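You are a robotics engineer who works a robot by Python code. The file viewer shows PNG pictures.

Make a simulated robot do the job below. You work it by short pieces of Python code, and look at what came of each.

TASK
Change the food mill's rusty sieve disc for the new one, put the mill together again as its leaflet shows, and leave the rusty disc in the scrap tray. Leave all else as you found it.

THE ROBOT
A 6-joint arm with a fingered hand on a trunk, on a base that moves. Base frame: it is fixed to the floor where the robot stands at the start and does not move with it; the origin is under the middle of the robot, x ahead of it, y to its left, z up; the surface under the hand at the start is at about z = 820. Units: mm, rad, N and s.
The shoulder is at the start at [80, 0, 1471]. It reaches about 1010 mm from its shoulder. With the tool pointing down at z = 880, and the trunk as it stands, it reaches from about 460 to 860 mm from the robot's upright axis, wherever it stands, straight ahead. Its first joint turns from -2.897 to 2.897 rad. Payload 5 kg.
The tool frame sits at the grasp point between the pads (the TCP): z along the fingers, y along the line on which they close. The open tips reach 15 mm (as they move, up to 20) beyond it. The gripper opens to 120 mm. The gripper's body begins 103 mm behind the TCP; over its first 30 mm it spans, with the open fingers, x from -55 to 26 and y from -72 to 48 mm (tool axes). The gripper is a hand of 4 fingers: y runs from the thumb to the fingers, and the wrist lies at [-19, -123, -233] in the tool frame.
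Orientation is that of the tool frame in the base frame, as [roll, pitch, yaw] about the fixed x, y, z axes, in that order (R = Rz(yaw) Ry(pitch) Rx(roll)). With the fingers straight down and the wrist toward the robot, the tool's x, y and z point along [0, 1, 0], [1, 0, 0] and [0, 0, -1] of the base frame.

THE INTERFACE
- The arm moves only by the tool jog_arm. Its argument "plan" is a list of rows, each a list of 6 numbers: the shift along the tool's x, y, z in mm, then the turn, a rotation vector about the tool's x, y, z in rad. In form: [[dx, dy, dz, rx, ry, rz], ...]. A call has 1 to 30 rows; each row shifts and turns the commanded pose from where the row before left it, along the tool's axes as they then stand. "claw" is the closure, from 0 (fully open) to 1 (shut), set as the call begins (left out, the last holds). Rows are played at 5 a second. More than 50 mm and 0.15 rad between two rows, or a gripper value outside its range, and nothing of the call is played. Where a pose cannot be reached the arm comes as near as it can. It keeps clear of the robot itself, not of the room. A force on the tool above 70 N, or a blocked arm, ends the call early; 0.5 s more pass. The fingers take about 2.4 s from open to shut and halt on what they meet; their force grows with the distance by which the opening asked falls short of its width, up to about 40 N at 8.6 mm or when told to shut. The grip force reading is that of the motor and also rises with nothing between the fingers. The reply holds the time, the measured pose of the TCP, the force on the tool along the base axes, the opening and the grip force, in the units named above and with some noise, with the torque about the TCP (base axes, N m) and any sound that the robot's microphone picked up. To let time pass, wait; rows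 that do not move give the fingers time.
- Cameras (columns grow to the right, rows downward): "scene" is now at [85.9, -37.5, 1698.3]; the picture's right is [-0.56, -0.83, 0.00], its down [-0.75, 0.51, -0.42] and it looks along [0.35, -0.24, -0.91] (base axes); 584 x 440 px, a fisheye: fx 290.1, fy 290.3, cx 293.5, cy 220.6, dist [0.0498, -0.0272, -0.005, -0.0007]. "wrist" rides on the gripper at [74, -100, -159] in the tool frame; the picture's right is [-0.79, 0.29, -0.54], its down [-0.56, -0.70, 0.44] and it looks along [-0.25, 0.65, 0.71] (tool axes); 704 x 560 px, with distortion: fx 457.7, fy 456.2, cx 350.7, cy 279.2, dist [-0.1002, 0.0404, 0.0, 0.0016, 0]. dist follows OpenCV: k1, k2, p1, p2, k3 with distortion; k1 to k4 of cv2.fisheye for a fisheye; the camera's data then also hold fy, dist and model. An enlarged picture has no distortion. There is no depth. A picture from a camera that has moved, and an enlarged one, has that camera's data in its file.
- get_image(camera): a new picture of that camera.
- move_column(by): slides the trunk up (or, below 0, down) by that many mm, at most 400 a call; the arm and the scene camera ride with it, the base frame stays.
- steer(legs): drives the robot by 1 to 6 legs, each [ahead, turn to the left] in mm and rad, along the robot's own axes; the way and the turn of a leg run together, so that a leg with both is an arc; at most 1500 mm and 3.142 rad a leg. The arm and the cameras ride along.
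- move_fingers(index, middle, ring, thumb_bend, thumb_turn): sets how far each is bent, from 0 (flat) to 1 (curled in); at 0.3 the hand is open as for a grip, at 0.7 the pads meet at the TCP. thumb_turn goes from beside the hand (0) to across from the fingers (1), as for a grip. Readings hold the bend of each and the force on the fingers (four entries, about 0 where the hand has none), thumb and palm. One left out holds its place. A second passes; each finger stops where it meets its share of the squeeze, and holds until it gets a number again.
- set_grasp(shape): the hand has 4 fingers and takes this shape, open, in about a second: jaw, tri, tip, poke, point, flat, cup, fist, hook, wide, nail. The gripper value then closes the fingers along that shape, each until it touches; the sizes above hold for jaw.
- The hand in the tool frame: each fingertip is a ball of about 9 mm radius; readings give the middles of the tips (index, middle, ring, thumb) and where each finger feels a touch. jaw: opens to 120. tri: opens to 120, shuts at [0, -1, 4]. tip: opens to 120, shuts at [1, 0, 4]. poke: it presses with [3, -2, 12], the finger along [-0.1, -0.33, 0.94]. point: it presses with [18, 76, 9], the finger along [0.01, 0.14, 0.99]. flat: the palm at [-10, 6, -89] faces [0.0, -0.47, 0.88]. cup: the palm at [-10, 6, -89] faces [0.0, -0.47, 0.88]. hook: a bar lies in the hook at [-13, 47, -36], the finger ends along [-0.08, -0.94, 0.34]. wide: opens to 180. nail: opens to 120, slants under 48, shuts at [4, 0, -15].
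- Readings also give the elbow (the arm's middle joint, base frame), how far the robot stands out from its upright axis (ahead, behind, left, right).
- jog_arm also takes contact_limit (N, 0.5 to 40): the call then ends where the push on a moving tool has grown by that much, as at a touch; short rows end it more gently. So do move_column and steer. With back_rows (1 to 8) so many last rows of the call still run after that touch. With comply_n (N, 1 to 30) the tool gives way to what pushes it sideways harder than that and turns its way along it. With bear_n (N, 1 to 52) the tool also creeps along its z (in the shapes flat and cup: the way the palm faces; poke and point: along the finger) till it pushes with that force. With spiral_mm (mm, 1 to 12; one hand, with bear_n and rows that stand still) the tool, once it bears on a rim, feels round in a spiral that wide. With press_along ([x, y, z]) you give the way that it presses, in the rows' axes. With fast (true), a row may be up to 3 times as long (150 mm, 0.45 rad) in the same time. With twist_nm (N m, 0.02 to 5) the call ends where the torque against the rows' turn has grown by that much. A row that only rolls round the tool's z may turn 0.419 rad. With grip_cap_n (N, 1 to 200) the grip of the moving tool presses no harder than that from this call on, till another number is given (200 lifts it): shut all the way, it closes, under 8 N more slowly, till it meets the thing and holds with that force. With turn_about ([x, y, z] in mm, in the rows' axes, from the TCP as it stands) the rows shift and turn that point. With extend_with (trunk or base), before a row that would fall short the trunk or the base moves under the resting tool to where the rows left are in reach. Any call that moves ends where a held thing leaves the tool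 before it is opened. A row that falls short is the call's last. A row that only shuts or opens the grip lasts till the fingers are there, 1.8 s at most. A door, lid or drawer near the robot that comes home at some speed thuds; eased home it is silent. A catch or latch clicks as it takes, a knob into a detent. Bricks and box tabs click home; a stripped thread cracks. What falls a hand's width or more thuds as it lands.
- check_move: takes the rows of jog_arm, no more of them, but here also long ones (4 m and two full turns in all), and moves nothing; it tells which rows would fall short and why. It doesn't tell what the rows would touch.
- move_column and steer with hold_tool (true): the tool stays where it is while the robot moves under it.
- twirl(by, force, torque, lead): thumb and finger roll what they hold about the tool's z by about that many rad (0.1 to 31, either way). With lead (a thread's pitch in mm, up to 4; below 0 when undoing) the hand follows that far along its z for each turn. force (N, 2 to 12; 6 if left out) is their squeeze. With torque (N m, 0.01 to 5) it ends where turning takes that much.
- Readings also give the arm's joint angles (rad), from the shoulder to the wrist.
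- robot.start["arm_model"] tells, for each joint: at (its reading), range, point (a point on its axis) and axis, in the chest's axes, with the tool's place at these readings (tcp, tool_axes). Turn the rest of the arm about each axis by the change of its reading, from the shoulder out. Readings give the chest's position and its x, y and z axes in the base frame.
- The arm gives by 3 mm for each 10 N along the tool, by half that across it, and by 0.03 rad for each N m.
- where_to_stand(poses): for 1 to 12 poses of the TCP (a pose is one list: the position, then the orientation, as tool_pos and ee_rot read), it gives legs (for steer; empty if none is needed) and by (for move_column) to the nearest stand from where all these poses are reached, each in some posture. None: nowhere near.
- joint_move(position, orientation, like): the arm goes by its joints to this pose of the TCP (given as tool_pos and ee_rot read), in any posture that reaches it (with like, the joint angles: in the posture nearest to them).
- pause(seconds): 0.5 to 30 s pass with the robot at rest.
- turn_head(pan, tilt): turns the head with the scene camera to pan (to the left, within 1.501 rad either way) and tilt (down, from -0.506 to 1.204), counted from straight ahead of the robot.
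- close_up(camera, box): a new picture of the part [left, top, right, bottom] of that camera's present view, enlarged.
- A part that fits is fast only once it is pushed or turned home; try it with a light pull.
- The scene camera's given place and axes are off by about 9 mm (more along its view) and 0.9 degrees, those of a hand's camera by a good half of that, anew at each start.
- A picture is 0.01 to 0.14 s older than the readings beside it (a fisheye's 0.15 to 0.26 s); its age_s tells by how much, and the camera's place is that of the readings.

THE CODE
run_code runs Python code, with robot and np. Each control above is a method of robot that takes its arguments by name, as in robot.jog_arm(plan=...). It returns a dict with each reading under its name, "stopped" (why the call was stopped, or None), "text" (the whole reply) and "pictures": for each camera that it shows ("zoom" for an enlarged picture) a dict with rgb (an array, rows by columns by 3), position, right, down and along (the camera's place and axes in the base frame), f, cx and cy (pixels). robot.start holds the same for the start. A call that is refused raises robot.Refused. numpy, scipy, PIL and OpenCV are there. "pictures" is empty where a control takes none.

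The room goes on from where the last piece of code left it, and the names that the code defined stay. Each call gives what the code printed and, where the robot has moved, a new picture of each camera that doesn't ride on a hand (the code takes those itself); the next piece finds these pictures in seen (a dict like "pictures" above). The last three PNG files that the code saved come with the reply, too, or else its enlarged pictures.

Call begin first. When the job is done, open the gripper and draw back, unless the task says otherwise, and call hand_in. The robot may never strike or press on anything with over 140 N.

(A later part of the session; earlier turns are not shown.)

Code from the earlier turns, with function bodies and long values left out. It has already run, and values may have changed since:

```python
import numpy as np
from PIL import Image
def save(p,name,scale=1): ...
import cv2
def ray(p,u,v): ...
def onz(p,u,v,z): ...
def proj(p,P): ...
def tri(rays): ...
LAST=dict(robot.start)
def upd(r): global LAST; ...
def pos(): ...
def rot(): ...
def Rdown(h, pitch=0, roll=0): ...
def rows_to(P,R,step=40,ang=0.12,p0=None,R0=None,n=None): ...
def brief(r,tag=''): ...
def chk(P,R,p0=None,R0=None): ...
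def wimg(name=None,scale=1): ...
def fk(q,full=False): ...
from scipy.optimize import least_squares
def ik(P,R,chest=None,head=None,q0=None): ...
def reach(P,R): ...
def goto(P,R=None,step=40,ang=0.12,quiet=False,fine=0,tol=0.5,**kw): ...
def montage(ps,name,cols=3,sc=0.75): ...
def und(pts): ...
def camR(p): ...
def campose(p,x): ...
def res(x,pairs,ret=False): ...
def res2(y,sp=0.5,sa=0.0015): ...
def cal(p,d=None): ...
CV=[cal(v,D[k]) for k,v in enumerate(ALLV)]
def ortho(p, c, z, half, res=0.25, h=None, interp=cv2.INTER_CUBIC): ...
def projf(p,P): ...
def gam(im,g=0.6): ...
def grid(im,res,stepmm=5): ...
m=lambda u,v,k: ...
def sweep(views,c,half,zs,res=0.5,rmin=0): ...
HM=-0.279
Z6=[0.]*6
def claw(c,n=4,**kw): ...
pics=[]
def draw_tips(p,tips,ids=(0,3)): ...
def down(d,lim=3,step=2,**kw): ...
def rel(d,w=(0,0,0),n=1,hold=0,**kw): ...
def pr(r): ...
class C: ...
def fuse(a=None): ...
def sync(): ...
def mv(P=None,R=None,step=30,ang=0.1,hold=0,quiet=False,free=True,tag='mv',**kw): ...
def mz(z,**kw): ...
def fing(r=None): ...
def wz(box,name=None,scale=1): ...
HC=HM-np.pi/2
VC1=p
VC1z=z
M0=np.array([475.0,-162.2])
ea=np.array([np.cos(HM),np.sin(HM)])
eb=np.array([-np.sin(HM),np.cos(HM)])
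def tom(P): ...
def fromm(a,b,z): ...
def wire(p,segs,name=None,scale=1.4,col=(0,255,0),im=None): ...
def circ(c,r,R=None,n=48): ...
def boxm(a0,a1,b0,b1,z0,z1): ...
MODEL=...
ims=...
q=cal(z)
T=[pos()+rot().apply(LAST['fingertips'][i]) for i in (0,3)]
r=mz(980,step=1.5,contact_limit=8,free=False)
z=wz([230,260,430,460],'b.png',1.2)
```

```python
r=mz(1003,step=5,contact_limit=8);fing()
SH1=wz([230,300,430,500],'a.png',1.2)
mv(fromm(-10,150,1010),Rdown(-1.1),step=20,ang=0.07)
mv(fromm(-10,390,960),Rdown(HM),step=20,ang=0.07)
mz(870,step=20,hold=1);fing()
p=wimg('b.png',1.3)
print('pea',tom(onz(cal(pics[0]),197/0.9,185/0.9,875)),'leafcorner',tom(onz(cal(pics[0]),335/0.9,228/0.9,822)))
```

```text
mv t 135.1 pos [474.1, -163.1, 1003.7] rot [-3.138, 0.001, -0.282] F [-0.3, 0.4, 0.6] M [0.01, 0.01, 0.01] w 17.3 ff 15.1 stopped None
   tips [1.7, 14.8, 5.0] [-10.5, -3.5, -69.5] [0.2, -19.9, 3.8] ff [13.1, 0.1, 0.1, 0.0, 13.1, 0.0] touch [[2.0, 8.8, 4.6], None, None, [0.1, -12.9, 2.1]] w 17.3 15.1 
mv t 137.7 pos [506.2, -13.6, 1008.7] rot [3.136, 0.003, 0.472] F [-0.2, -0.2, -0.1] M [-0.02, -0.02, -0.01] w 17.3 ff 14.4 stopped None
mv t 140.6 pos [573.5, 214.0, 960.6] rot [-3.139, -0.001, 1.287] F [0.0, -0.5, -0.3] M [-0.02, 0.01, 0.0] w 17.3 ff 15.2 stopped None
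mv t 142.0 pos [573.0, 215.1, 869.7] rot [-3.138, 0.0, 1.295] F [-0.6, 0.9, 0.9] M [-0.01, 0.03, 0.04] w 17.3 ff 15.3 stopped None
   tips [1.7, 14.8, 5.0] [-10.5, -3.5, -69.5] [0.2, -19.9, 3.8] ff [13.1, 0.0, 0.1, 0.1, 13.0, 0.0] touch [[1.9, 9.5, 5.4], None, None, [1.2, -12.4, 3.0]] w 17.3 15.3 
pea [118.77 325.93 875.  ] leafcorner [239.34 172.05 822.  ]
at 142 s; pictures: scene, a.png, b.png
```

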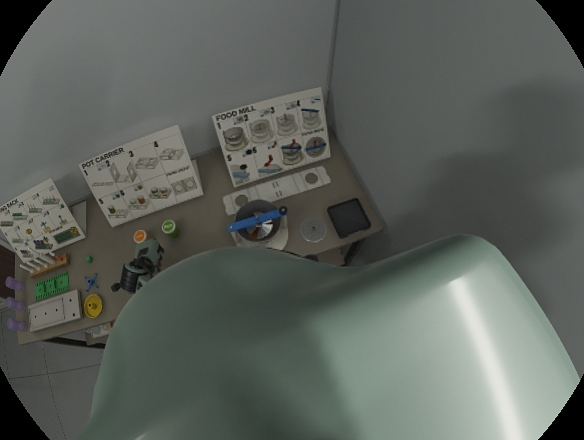

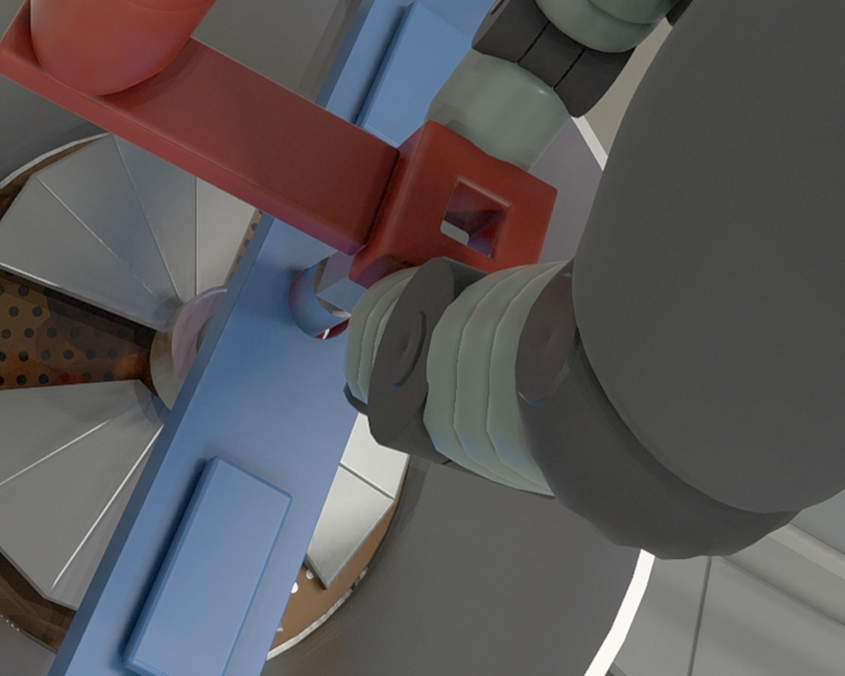

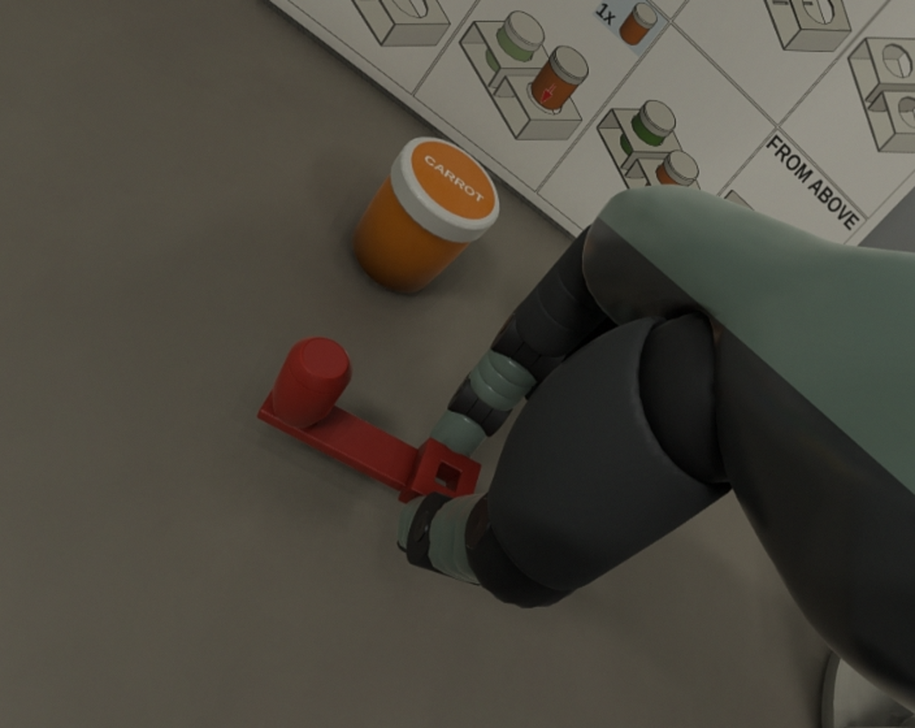

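```python
mz(845,step=10)
r=mz(828,step=1,contact_limit=2.5,free=False);fing()
z1=wz([190,240,430,480],'a.png',1.2)
r=claw(0.7,6);brief(r);fing()
z2=wz([190,240,430,480],'b.png',1.2)
mz(900,step=15,hold=1)
CRT=wimg('c.png',1.3)
```

```text
mv t 143.0 pos [572.7, 215.1, 845.0] rot [-3.138, 0.0, 1.295] F [-0.6, -0.3, -0.8] M [-0.03, 0.02, 0.0] w 17.8 ff 15.5 stopped None
mv t 145.8 pos [573.1, 215.6, 836.2] rot [-3.138, 0.0, 1.295] F [0.1, -0.2, 1.2] M [0.01, -0.03, 0.0] w 18.0 ff 14.7 stopped stopped in row 12: the force on the tool changed by as much as was asked; the commanded pose now lies on the row's line, as far along as the tool got
   tips [1.7, 14.8, 5.0] [-10.5, -3.5, -69.5] [0.8, -20.0, 3.4] ff [14.7, 0.0, 0.0, 0.1, 13.9, 0.1] touch [[2.1, 9.9, 5.6], None, None, [0.5, -12.5, 3.1]] w 18.0 14.7 
 t 148.5 pos [573.7, 216.4, 836.3] rot [-3.138, 0.0, 1.295] F [1.0, -0.5, 0.2] M [0.01, -0.06, -0.01] w 36.2 ff 0.0 stopped None
   tips [-0.1, 26.7, 5.4] [-10.6, -4.8, -55.5] [-0.3, -28.5, 3.7] ff [0.4, 0.0, 0.0, 0.1, 0.1, 0.0] touch [[3.7, 29.5, 16.5], None, None, None] w 36.2 0.0 
mv t 149.9 pos [571.5, 213.7, 899.8] rot [-3.138, -0.002, 1.295] F [0.3, 0.0, 0.6] M [0.0, 0.01, 0.0] w 35.0 ff 0.1 stopped None
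at 150 s; pictures: scene, a.png, b.png, c.png
```

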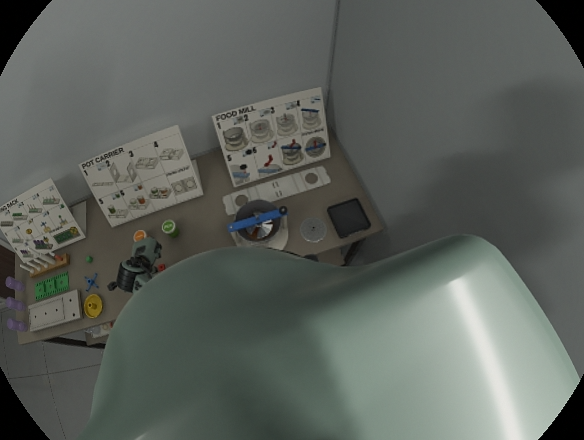

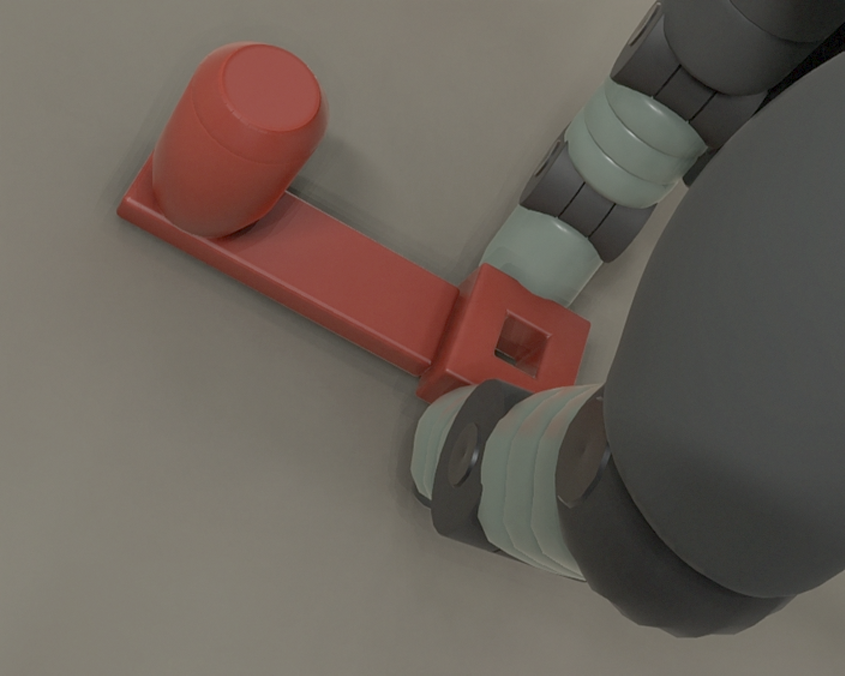

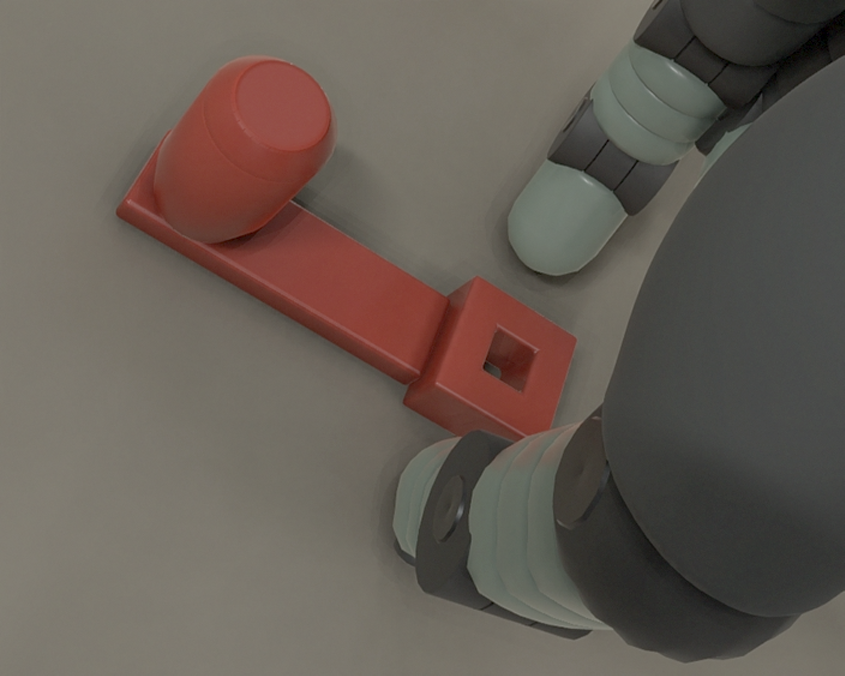

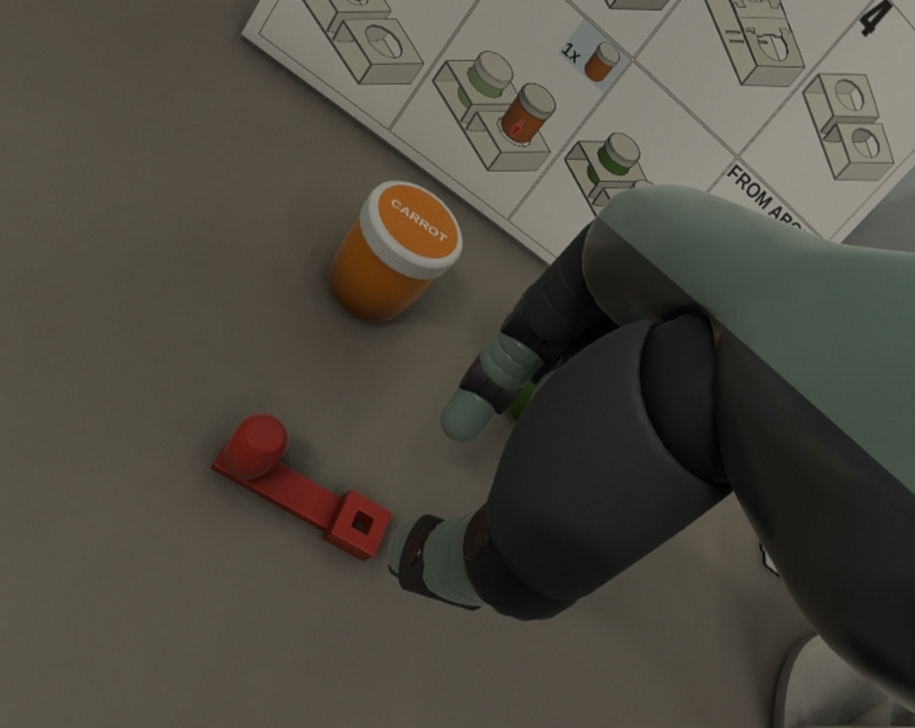

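```python
mz(1010,step=30)
mv(fromm(-30,-110,1010),Rdown(HM),hold=1)
N0=wimg('a.png',1.3);N0z=wz([120,230,380,490],'b.png',1.3)
claw(0.62,3)
mv(fromm(0,-88,992),Rdown(HM),hold=1)
N1=wz([240,330,400,490]);q=cal(N1)
wire(q,[circ(fromm(0,-88,z),14) for z in (952,962)]+boxm(-13,13,-100,100,944,952)[1:2],'c.png');fing()
```

```text
mv t 151.1 pos [571.4, 219.4, 1010.0] rot [-3.14, -0.002, 1.295] F [0.2, -0.7, 0.6] M [0.0, -0.01, -0.02] w 35.0 ff 0.1 stopped None
mv t 155.1 pos [413.9, -259.3, 1011.4] rot [3.139, 0.001, 1.286] F [0.1, 0.5, -0.5] M [0.0, -0.01, -0.01] w 35.0 ff 0.0 stopped None
mv t 157.2 pos [450.2, -246.4, 991.8] rot [3.139, 0.001, 1.286] F [0.4, 0.0, -0.7] M [-0.01, 0.0, -0.04] w 43.1 ff 0.0 stopped None
   tips [0.3, 30.9, 5.4] [-10.7, -4.1, -56.0] [0.1, -32.8, 3.4] ff [0.1, 0.0, 0.1, 0.1, 0.0, 0.1] touch None w 43.1 0.0
at 157 s; pictures: scene, a.png, b.png, c.png
```

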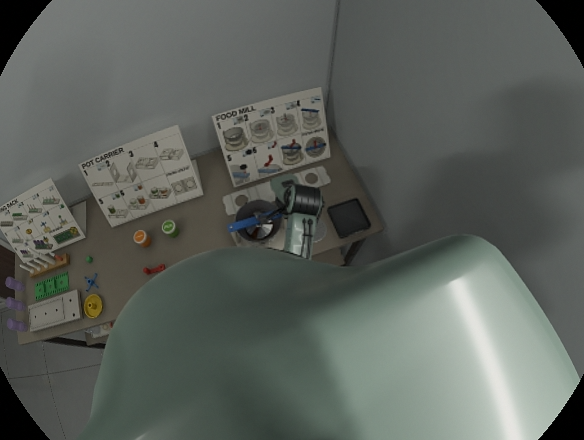

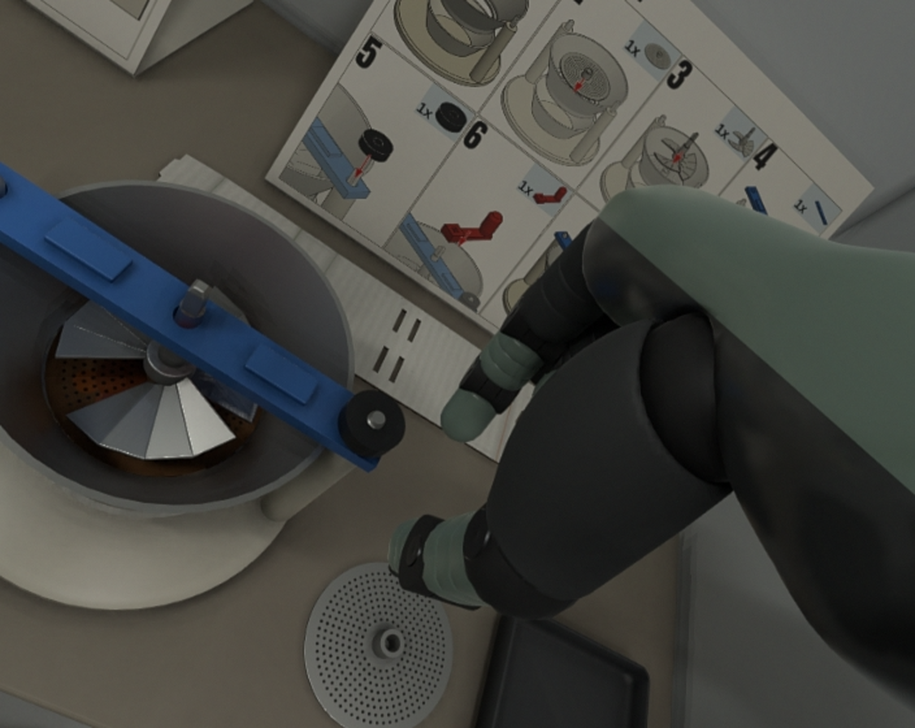

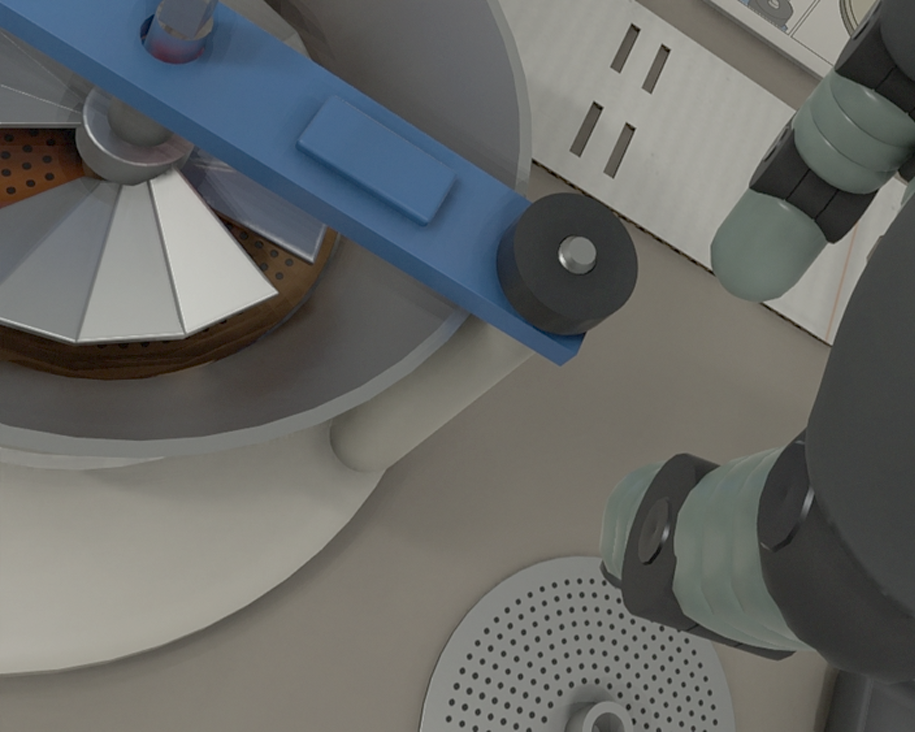

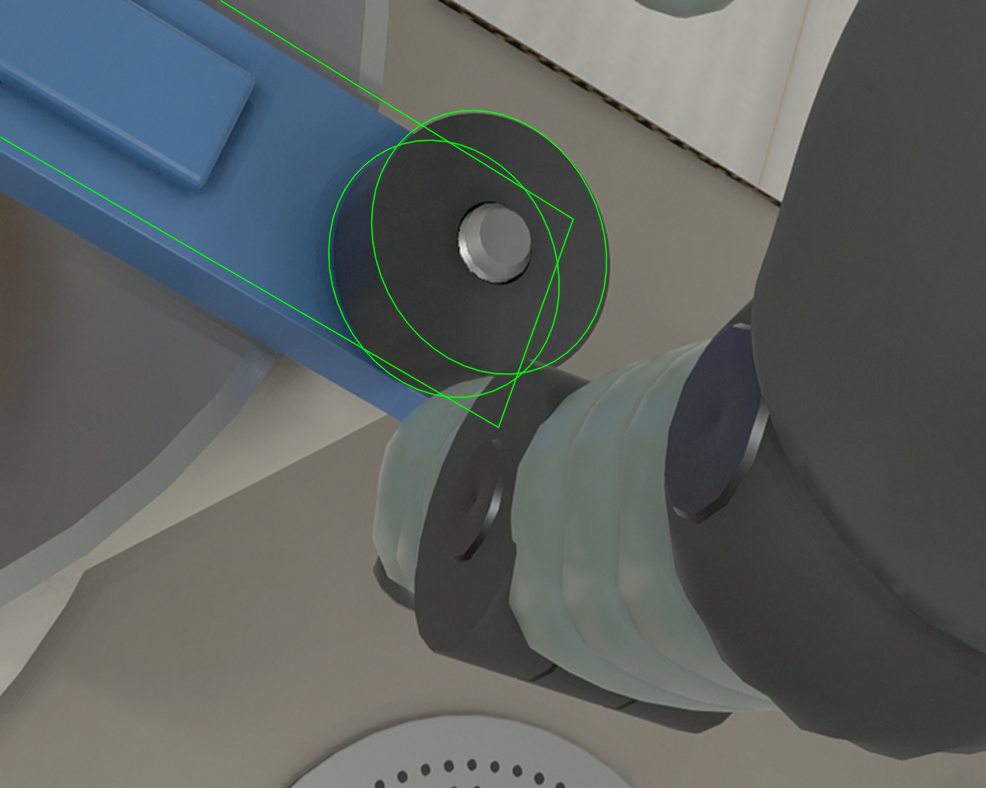

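```python
mv(fromm(0.8,-88.6,975),step=10)
mz(963.5,step=2,contact_limit=4,hold=1);fing()
NR0=wz([250,300,410,460],'a.png',1.2)
r=upd(robot.twirl(by=-6.28,force=8,lead=-1.25));print(r['text'])
NR1=wz([250,300,410,460],'b.png',1.2)
```

```text
mv t 158.1 pos [451.9, -245.8, 974.7] rot [3.139, -0.001, 1.286] F [0.8, -0.1, -0.4] M [-0.03, 0.0, 0.0] w 43.1 ff 0.2 stopped None
mv t 159.6 pos [449.5, -246.7, 964.8] rot [3.139, 0.001, 1.286] F [0.6, -0.1, -0.1] M [-0.03, -0.02, -0.02] w 43.1 ff 0.0 stopped None
   tips [0.3, 30.9, 5.4] [-10.7, -4.1, -56.0] [0.1, -32.8, 3.4] ff [0.0, 0.0, 0.0, 0.0, 0.1, 0.0] touch None w 43.1 0.0 
clock: 235.0
tool_pos: [445.2, -236.3, 971.1]
ee_rot: [3.121, 0.056, 2.309]
force: [1.1, -0.4, 0.7]
mean force: [-0.4, 0.59, 0.06]
moment: [-0.05, -0.02, 0.04]
width: 56.0
finger_force: 0.1
shape: tip
bend: [0.51, 0.93, 0.95, 0.51, 1.0]
finger forces: [0.0, 0.1, 0.0, 0.1, 0.0, 0.0]
fingertips: [[0.7, 37.5, 5.2], [-10.7, -4.1, -56.0], [-32.7, -8.5, -66.3], [-0.5, -38.6, 3.7]]
joint angles: [0.871, 0.122, 0.0, 1.71, 0.682, -1.756, -1.471]
elbow: [136.7, -67.6, 1149.3]
trunk travel left (down, up): [-830.0, 10.0]
robot x, y, heading: [3.0, -1.0, 0.001]
stands out: [508.0, 296.0, 338.0, 392.0]
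chest position: [0.2, -0.3, 1550.6]
chest axes: [[1.0, 0.0, 0.0], [0.0, 1.0, 0.0001], [0.0, -0.0001, 1.0]]
head pan, tilt: [-0.593, 1.136]
fingers rolled: -6.283
strokes: 6
at 235 s; pictures: scene, a.png, b.png
```

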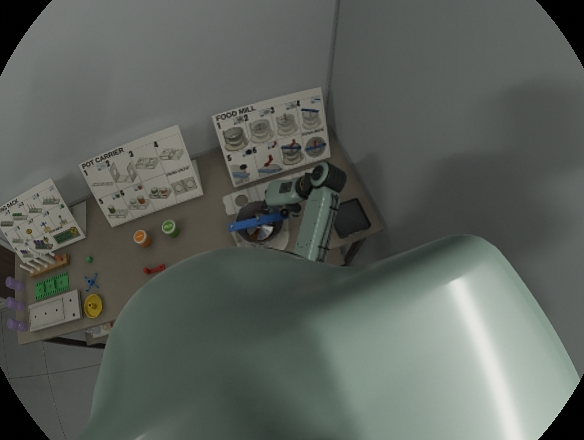

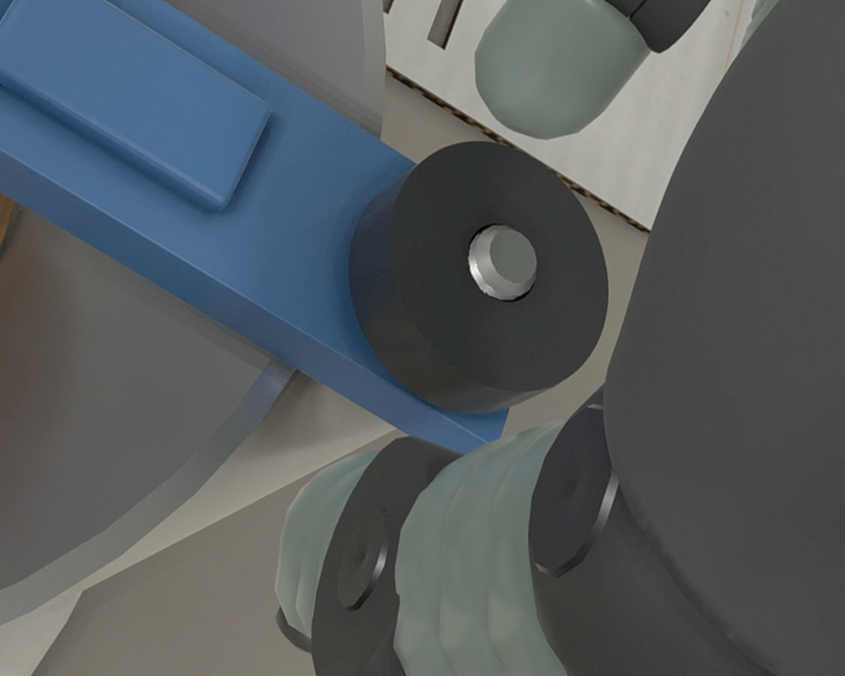

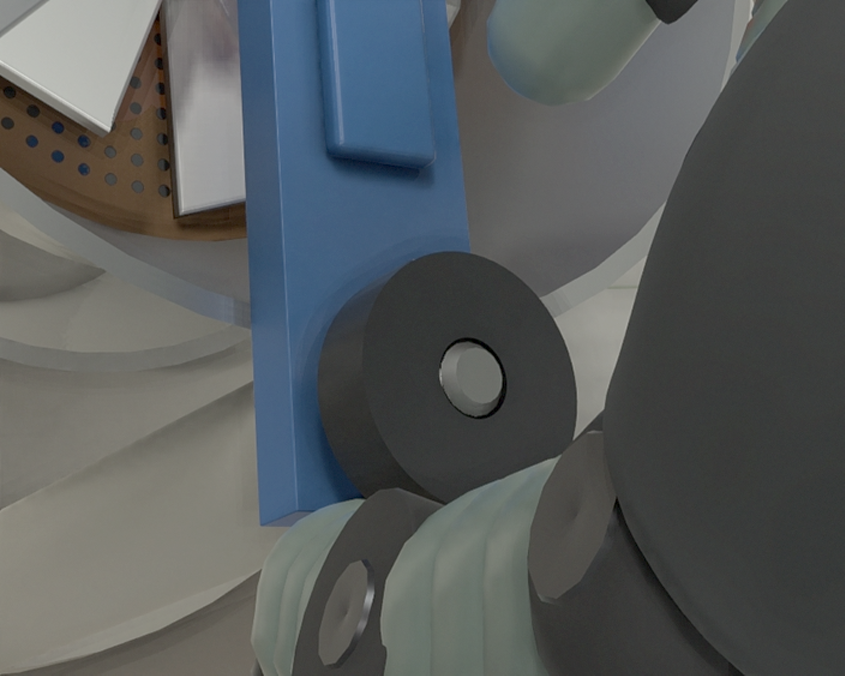

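```python
upd(robot.pause(seconds=0.5));brief(LAST)
p=wimg();q=cal(p)
MODEL=boxm(-13,13,-100,100,944,952)+[circ(fromm(0,-88,z),14) for z in (952,962)]+[circ(fromm(0,88,959),4),circ(fromm(0,0,941),76),circ(fromm(0,0,890),50)]
wire(q,MODEL,'a.png',1.6)
wire(cal(NR1),MODEL,'b.png',1.2)
print(tom(pos()))
```

```text
t 235.5 pos [445.2, -236.3, 971.1] rot [3.121, 0.056, 2.309] F [-1.0, -0.2, 0.0] M [-0.02, -0.01, 0.0] w 55.9 ff 0.1 stopped None
[ -8.24 -79.44 971.1 ]
at 236 s; pictures: scene, a.png, b.png
```

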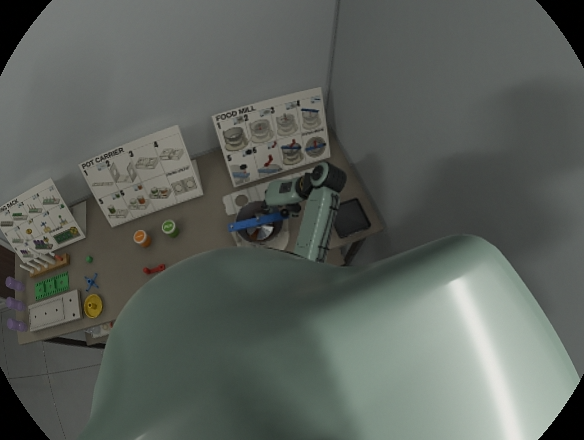

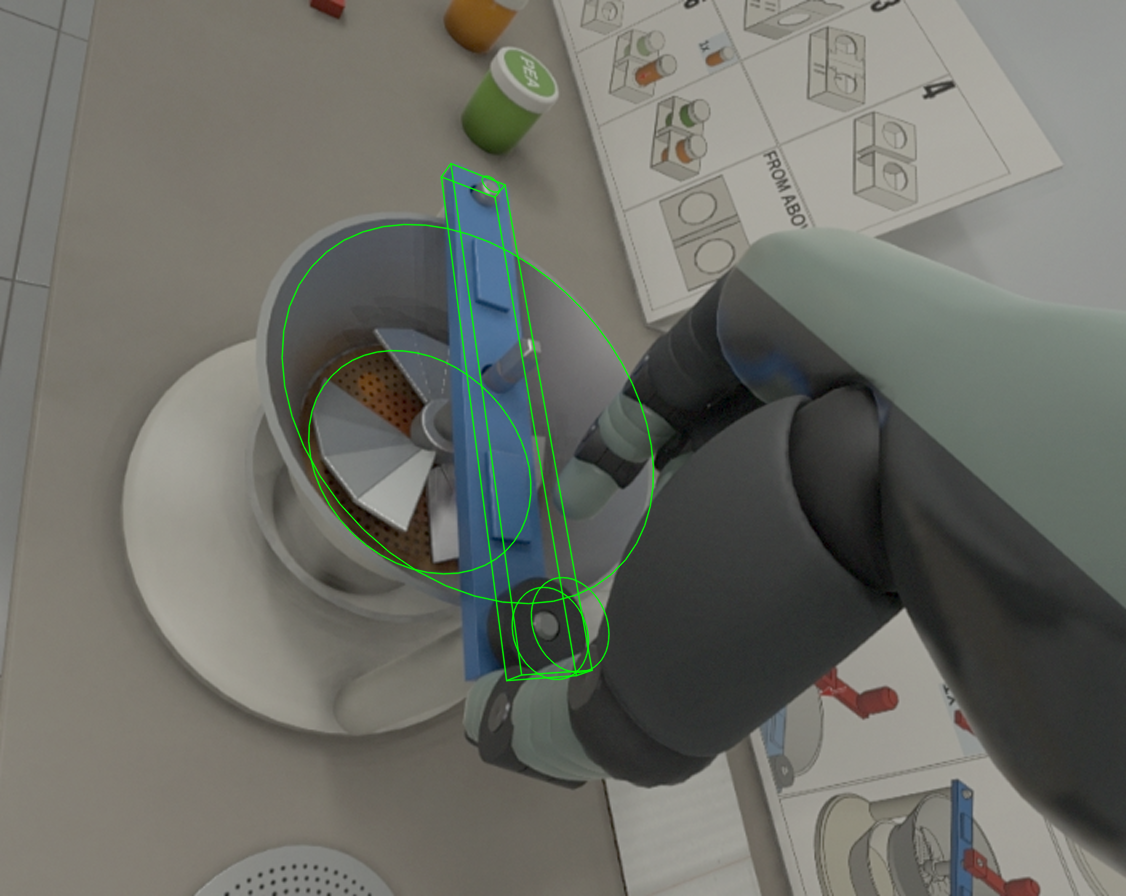

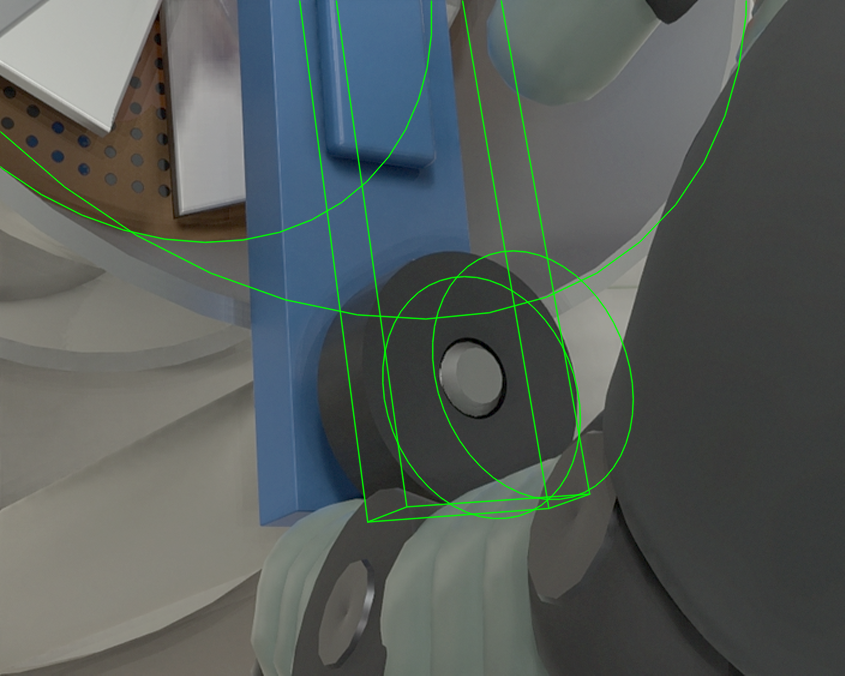

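```python
sync()
mz(1000,step=10)
mv(fromm(-30,-90,1020),Rdown(HM),hold=1)
A1=wimg();A1z=wz([0,130,380,500])
mv(fromm(-30,-30,1030),Rdown(HM),hold=1)
A2=wimg();A2z=wz([20,150,400,520])
ims=[grid(gam(ortho(cal(A1z),M0,952,110,res=0.28,h=HM)),0.28,10),grid(gam(ortho(cal(A2z),M0,952,110,res=0.28,h=HM)),0.28,10)]
montage(ims,'a.png',cols=2,sc=1)
save(A2,'b.png',1.3)
```

```text
mv t 236.6 pos [444.8, -234.2, 999.8] rot [3.121, 0.056, 2.309] F [0.3, -0.2, -0.6] M [0.05, -0.03, 0.0] w 55.9 ff 0.1 stopped None
mv t 239.3 pos [422.5, -239.1, 1019.6] rot [3.14, -0.001, 1.286] F [-0.6, 0.4, 0.4] M [0.02, -0.04, 0.02] w 55.9 ff 0.1 stopped None
mv t 240.5 pos [436.4, -182.3, 1030.5] rot [3.141, 0.002, 1.287] F [0.8, 0.3, -0.3] M [0.01, 0.03, 0.03] w 55.9 ff 0.0 stopped None
at 241 s; pictures: scene, a.png, b.png
```

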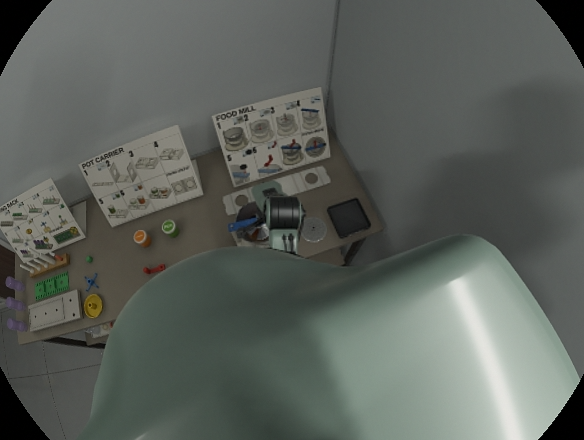

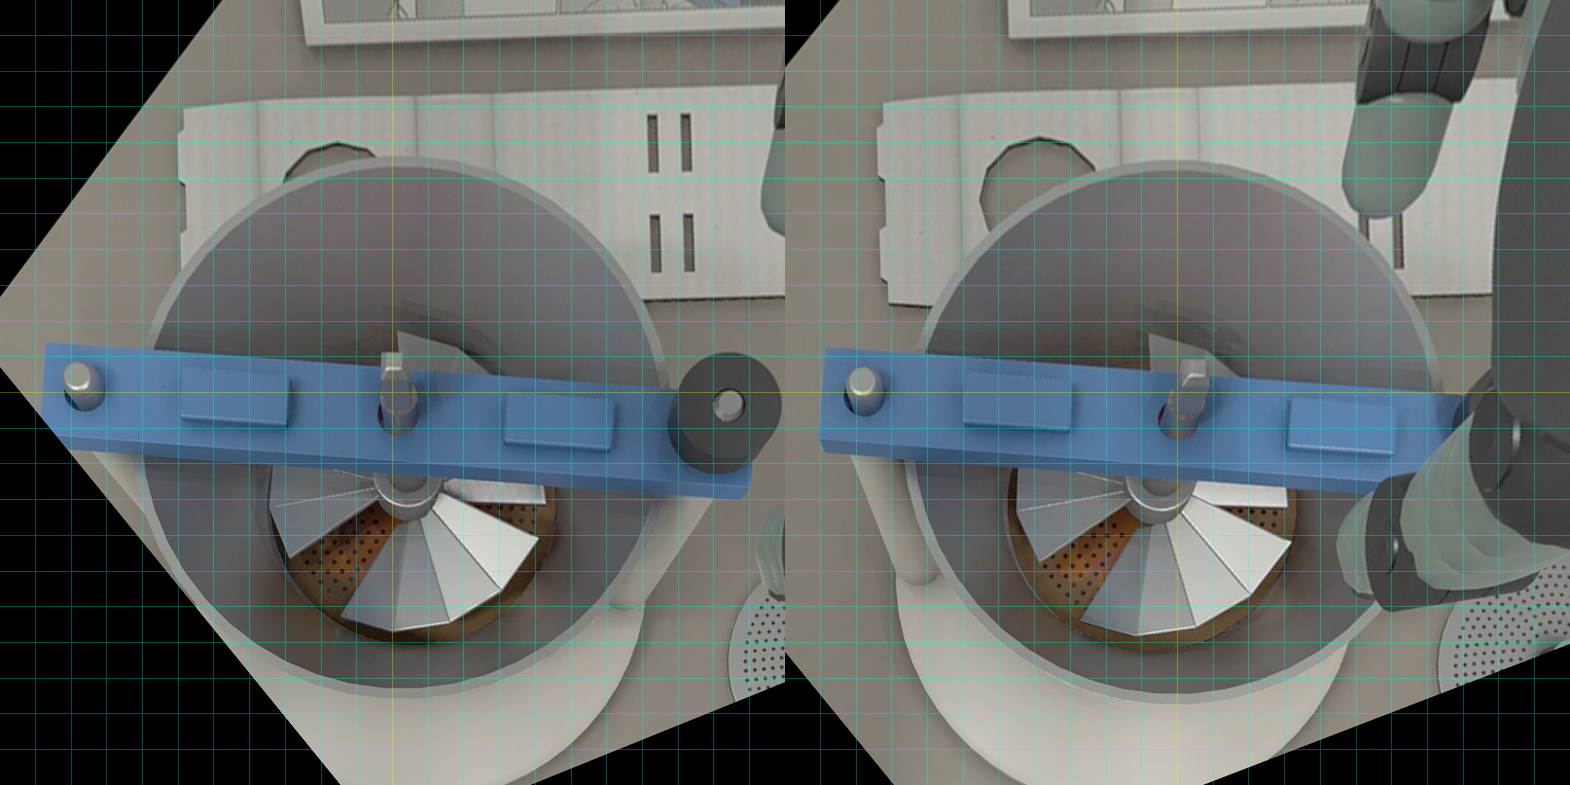

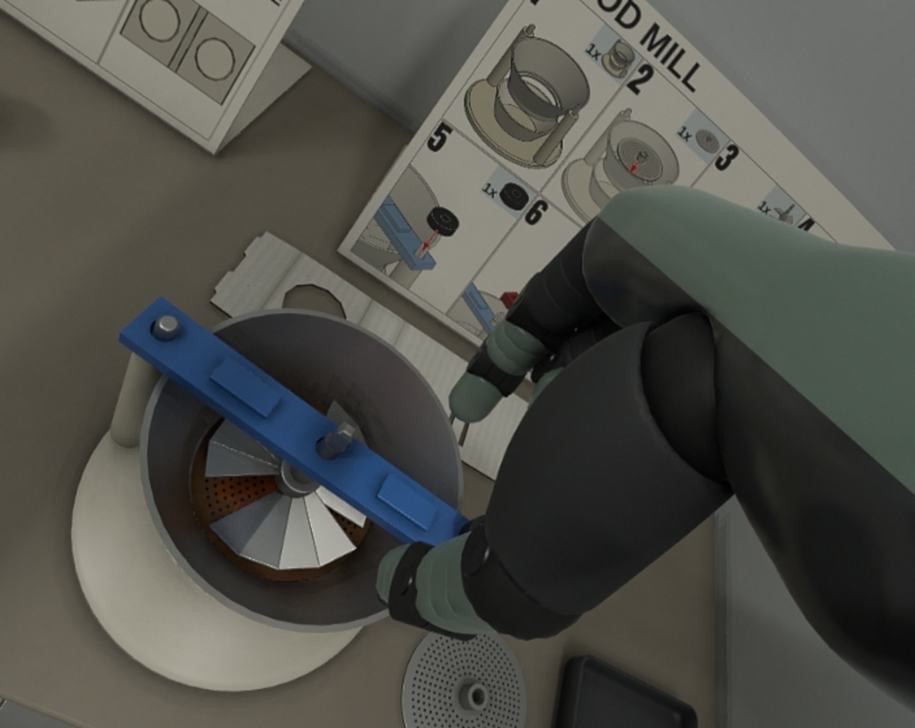

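```python
from scipy.ndimage import map_coordinates, gaussian_filter
def efit(p,fn,x0,srch=(14,8,4,3),thr=1.5,prior=None,mask=None,sig=1.0,verbose=False):
    """fn(x)-> (P Nx3, T Nx3 tangents). fits to colour edges."""
    im=gaussian_filter(gam(p['rgb']).astype(float),(sig,sig,0));Hh,Ww=im.shape[:2]
    x=np.array(x0,float);x0=x.copy()
    for s in srch:
        P,T=fn(x);uv=projf(p,P);t=projf(p,P+0.1*T)-uv;t/=np.linalg.norm(t,axis=1)[:,None];n=np.c_[-t[:,1],t[:,0]]
        o=np.arange(-s-1,s+1.01,0.5)
        prof=0
        for dt in (-2,0,2):
            S=uv[:,None]+o[None,:,None]*n[:,None]+dt*t[:,None]
            prof=prof+np.stack([map_coordinates(im[...,c],[S[...,1],S[...,0]],order=1,mode='nearest') for c in range(3)],-1)/3
        g=np.linalg.norm(prof[:,2:]-prof[:,:-2],axis=-1);oo=o[1:-1]
        gw=np.minimum(g,25+0.05*g)*np.exp(-0.5*(oo/(s*0.9))**2)
        k=np.argmax(gw,1)
        for _ in range(4):
            kk=np.clip(k,1,len(oo)-2);ii=np.arange(len(k));k=kk+np.argmax(np.stack([g[ii,kk-1],g[ii,kk],g[ii,kk+1]],1),1)-1
        ok=(k>0)&(k<len(oo)-1);k=np.clip(k,1,len(oo)-2);ii=np.arange(len(k))
        a,b,c=g[ii,k-1],g[ii,k],g[ii,k+1];off=oo[k]+0.5*np.clip(0.5*(a-c)/(a-2*b+c-1e-9),-1,1)
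        ok&=(b>thr)&(uv[:,0]>3)&(uv[:,0]<Ww-4)&(uv[:,1]>3)&(uv[:,1]<Hh-4)
        if mask is not None: ok&=mask(uv)
        tgt=uv+off[:,None]*n
        def f(x):
            e=np.sum((projf(p,fn(x)[0])-tgt)*n,1)[ok]
            e=np.sign(e)*np.sqrt(np.log1p((e/max(0.7,s/6))**2))
            return e if prior is None else np.r_[e,(x-x0)/np.array(prior)]
        x=least_squares(f,x,diff_step=None,x_scale='jac').x
    e=np.sum((projf(p,fn(x)[0])-tgt)*n,1)[ok]
    return x,(int(ok.sum()),int((np.abs(e)<1).sum()),len(ok))
def cpts(c,r,n=60,R=None,a0=0,a1=2*np.pi):
    t=np.linspace(a0,a1,n,endpoint=False);P=np.c_[r*np.cos(t),r*np.sin(t),0*t];T=np.c_[-np.sin(t),np.cos(t),0*t]
    if R is not None: P=R.apply(P);T=R.apply(T)
    return P+np.array(c),T
def lpts(A,B,n=20):
    A=np.array(A,float);B=np.array(B,float);t=np.linspace(0,1,n)[:,None];return A+t*(B-A),np.tile((B-A)/np.linalg.norm(B-A),(n,1))
def cat(l): return np.vstack([a for a,b in l]),np.vstack([b for a,b in l])
# nut top circle, stud top circle, nut bore
def nutfit(p,c0,dz0):
    q=cal(p)
    x,i=efit(q,lambda x:cpts(x,14,90),c0,prior=[5,5,3])
    s,j=efit(q,lambda s:cpts([x[0],x[1],x[2]+s[0]],s[1],40),[dz0,2.8],srch=(6,4,3),prior=[2,1])
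    return x,i,s,j
ims=[]
for p,c0,dz in ((NR0,fromm(-0.3,-88.3,962),2.5),(NR1,fromm(-8.5,-86,963.5),1.2),(A1z,fromm(-10.5,-89,963),1.2)):
    x,i,s,j=nutfit(p,c0,dz);print(tom(x),i,s,j,'tool',p['tR'].inv().apply(x-p['tp']))
    im=wire(cal(p),[circ(x,14),circ(x+[0,0,s[0]],s[1]),circ(x,4.2)],scale=1.4 if p is not A1z else 3);u,v=(projf(cal(p),x)[0]*(1.4 if p is not A1z else 3)).astype(int)
    ims.append(im[max(0,v-220):v+220,u-220:u+220])
montage(ims,'a.png',cols=3,sc=1.1)
```

```text
[ -0.86 -88.75 964.53] (80, 74, 90) [2.22 2.97] (38, 36, 40) tool [-0.5   0.38  0.27]
[ -9.28 -87.06 962.83] (40, 18, 90) [0.57 2.55] (21, 12, 40) tool [-2.65 -7.2   8.29]
[-10.55 -90.15 964.2 ] (86, 82, 90) [1.07 3.04] (32, 29, 40) tool [-1.71 18.67 55.43]
at 241 s; pictures: a.png
```

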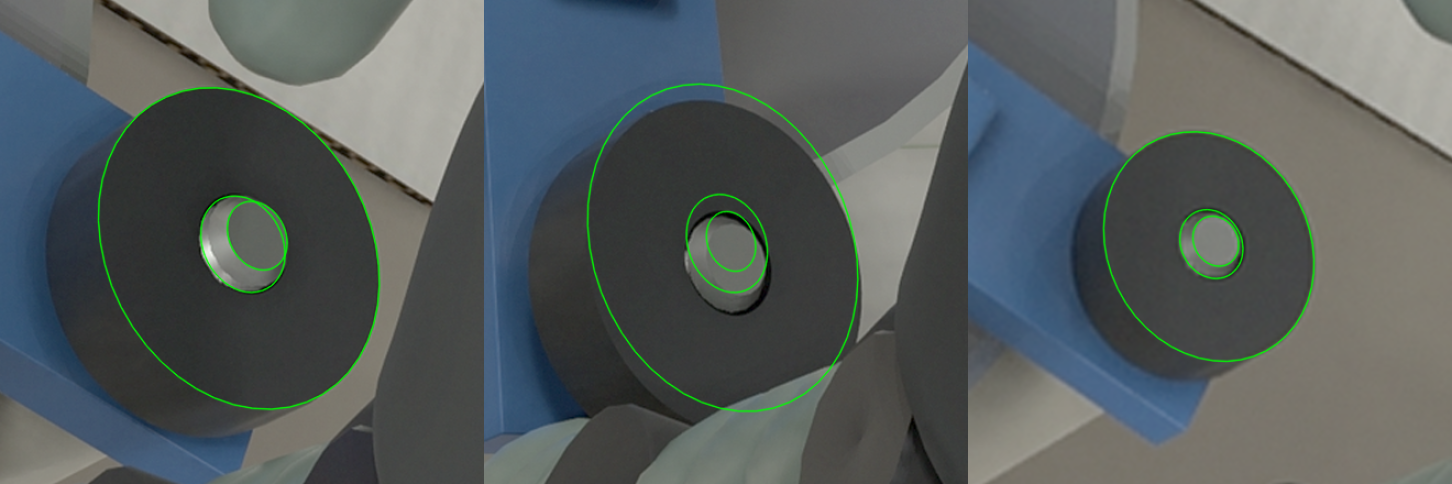

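```python
HM2=HM-0.055
NUT=fromm(-10.5,-90,964.2);PC=np.array([0.5,-1,0])
def npose(h,z,N=None):
    N=NUT if N is None else N
    R=Rdown(h);P=np.r_[N[:2],z]-R.apply(PC);return P,R
def arc(h0,h1,z0,z1,dh=0.1,hold=0,**kw):
    n=max(1,int(np.ceil(abs(h1-h0)/dh)));rows=[];p0,R0=C.p.copy(),C.R;poses=[]
    for i in range(1,n+1):
        P,R=npose(h0+(h1-h0)*i/n,z0+(z1-z0)*i/n);rows+=rows_to(P,R,p0=p0,R0=R0,n=1);p0,R0=P,R;poses.append((P,R))
    r=upd(robot.jog_arm(plan=rows+[Z6]*hold,**kw))
    if r['stopped']:
        k=int(np.argmin([(R.inv()*rot()).magnitude() for P,R in poses]));C.p=poses[k][0].copy();C.R=rot();C.n=2;print('STOP',r['stopped'])
    else: C.p,C.R=p0,R0
    return r
def heading(R=None):
    y=(rot() if R is None else R).apply([0,1,0]);return float(np.arctan2(y[1],y[0]))
for h in (-1.9,-1.6,0.5,0.8,1.0): reach(*npose(h,982))
P,R=npose(HM2,990);mv(P,R,claw=0.68)
P,R=npose(HM2,968);mv(P,R,step=5,contact_limit=4,hold=1);fing()
p=wz([250,300,410,460],'a.png',1.0);x,i,s,j=nutfit(p,NUT,1.1);print(tom(x),i,s,j,'tool',p['tR'].inv().apply(x-p['tp']))
def stroke(h0,h1,ztop,grip=6,pitch=1.25,dz=3.5,up=2.5,opn=0.69,**kw):
    z0=ztop+dz;z1=z0+pitch*(h1-h0)/(2*np.pi)
    hc=heading(C.R)
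    if abs(hc-h0)>0.02:
        mz(max(C.p[2],z0)+up,quiet=True,free=False);arc(hc,h0,C.p[2],z0+up,dh=0.13);fuse()
    P,R=npose(h0,z0);mv(P,R,quiet=True)
    r=claw(1.0,3,grip_cap_n=grip);f0=np.array(r.get('mean force',r['force']));t0=r['fingertips'];w0=r['width'];g0=r['finger forces']
    r=arc(h0,h1,z0,z1,dh=0.1,hold=2,**kw);f1=np.array(r.get('mean force',r['force']));t1=r['fingertips']
    print('z %.1f w %.1f %.1f'%(ztop,w0,r['width']),'F0',f0,'F1',f1,'M',r['moment'],'mid0',(np.array(t0[0])+t0[3])/2,'mid1',(np.array(t1[0])+t1[3])/2,'ff',g0[0],g0[4],r['finger forces'][0],r['finger forces'][4],'d',pos()-C.p,r.get('sound',''))
    if opn is not None: claw(opn,2)
    return ztop+pitch*(heading(C.R)-h0)/(2*np.pi),r
zt=964.2
for k in range(3):
    zt,r=stroke(HM2-0.5,HM2+0.5,zt)
    if r['stopped']: break
arc(heading(C.R),HM2,C.p[2],C.p[2]+2,hold=1);fuse()
p=wz([250,300,410,460],'b.png',1.0);x,i,s,j=nutfit(p,np.r_[NUT[:2],zt],0.5);print(tom(x),i,s,j,'tool',p['tR'].inv().apply(x-p['tp']))
```

```text
[ 439.32 -246.61  982.  ] err 0.0 [ 0.32  0.06  0.    1.82 -0.67 -1.83  1.39] elbow [ 141.75  -20.49 1146.82]
[ 439.59 -246.81  982.  ] err 0.0 [ 0.34 -0.02  0.    1.92 -0.61 -1.65  1.13] elbow [ 108.85  -10.75 1142.81]
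[ 441.24 -245.79  982.  ] err 0.0 [ 0.89  0.1   0.    1.78  0.64 -1.71 -1.24] elbow [ 130.3   -61.68 1149.38]
[ 441.18 -245.46  982.  ] err 0.0 [ 0.88  0.19  0.    1.66  0.67 -1.86 -1.48] elbow [ 153.4   -88.09 1157.9 ]
[ 441.08 -245.26  982.  ] err 0.0 [ 0.86  0.24  0.    1.59  0.67 -1.95 -1.64] elbow [ 169.41 -103.33 1164.96]
mv t 241.6 pos [440.7, -246.2, 989.1] rot [-3.141, -0.008, 1.243] F [-0.9, 0.8, 0.1] M [0.05, -0.01, -0.01] w 38.0 ff 0.1 stopped None
mv t 243.0 pos [440.4, -246.8, 968.5] rot [-3.138, -0.003, 1.242] F [-0.1, -0.3, -0.2] M [-0.02, 0.01, 0.0] w 37.9 ff 0.0 stopped None
   tips [0.1, 27.9, 4.7] [-11.1, -4.1, -54.9] [0.2, -29.0, 2.9] ff [0.0, 0.0, 0.0, 0.0, 0.1, 0.0] touch None w 37.9 0.0 
[-11.02 -89.18 965.99] (84, 83, 90) [1.15 2.99] (38, 38, 40) tool [ 1.62 -1.13  2.52]
z 964.2 w 22.0 23.7 F0 [-0.07  0.3   0.07] F1 [0.36 0.99 0.97] M [0.0, 0.01, -0.02] mid0 [ 0.35 -2.15  4.55] mid1 [ 1.7  -1.55  3.5 ] ff 5.5 6.5 6.6 6.3 d [-1.39  0.16 -0.7 ] 
z 964.4 w 22.8 21.3 F0 [ 0.39 -0.44 -0.03] F1 [0.94 0.14 0.92] M [-0.02, 0.0, -0.03] mid0 [ 0.35 -1.45  3.75] mid1 [ 1.05 -0.75  4.6 ] ff 5.8 5.5 6.1 5.0 d [-1.29 -0.54 -0.4 ] 
z 964.6 w 23.9 25.0 F0 [-0.19  0.34 -0.02] F1 [-0.57  1.06  0.13] M [0.03, -0.02, -0.03] mid0 [ 0.15 -2.    3.55] mid1 [ 0.6  -1.4   3.75] ff 5.2 6.1 5.1 5.7 d [-1.09 -1.14  0.6 ] 
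[-10.96 -89.27 966.75] (85, 81, 90) [0.56 3.  ] (40, 37, 40) tool [ 2.9  -1.12  2.14]
at 272 s; pictures: scene, a.png, b.png
```

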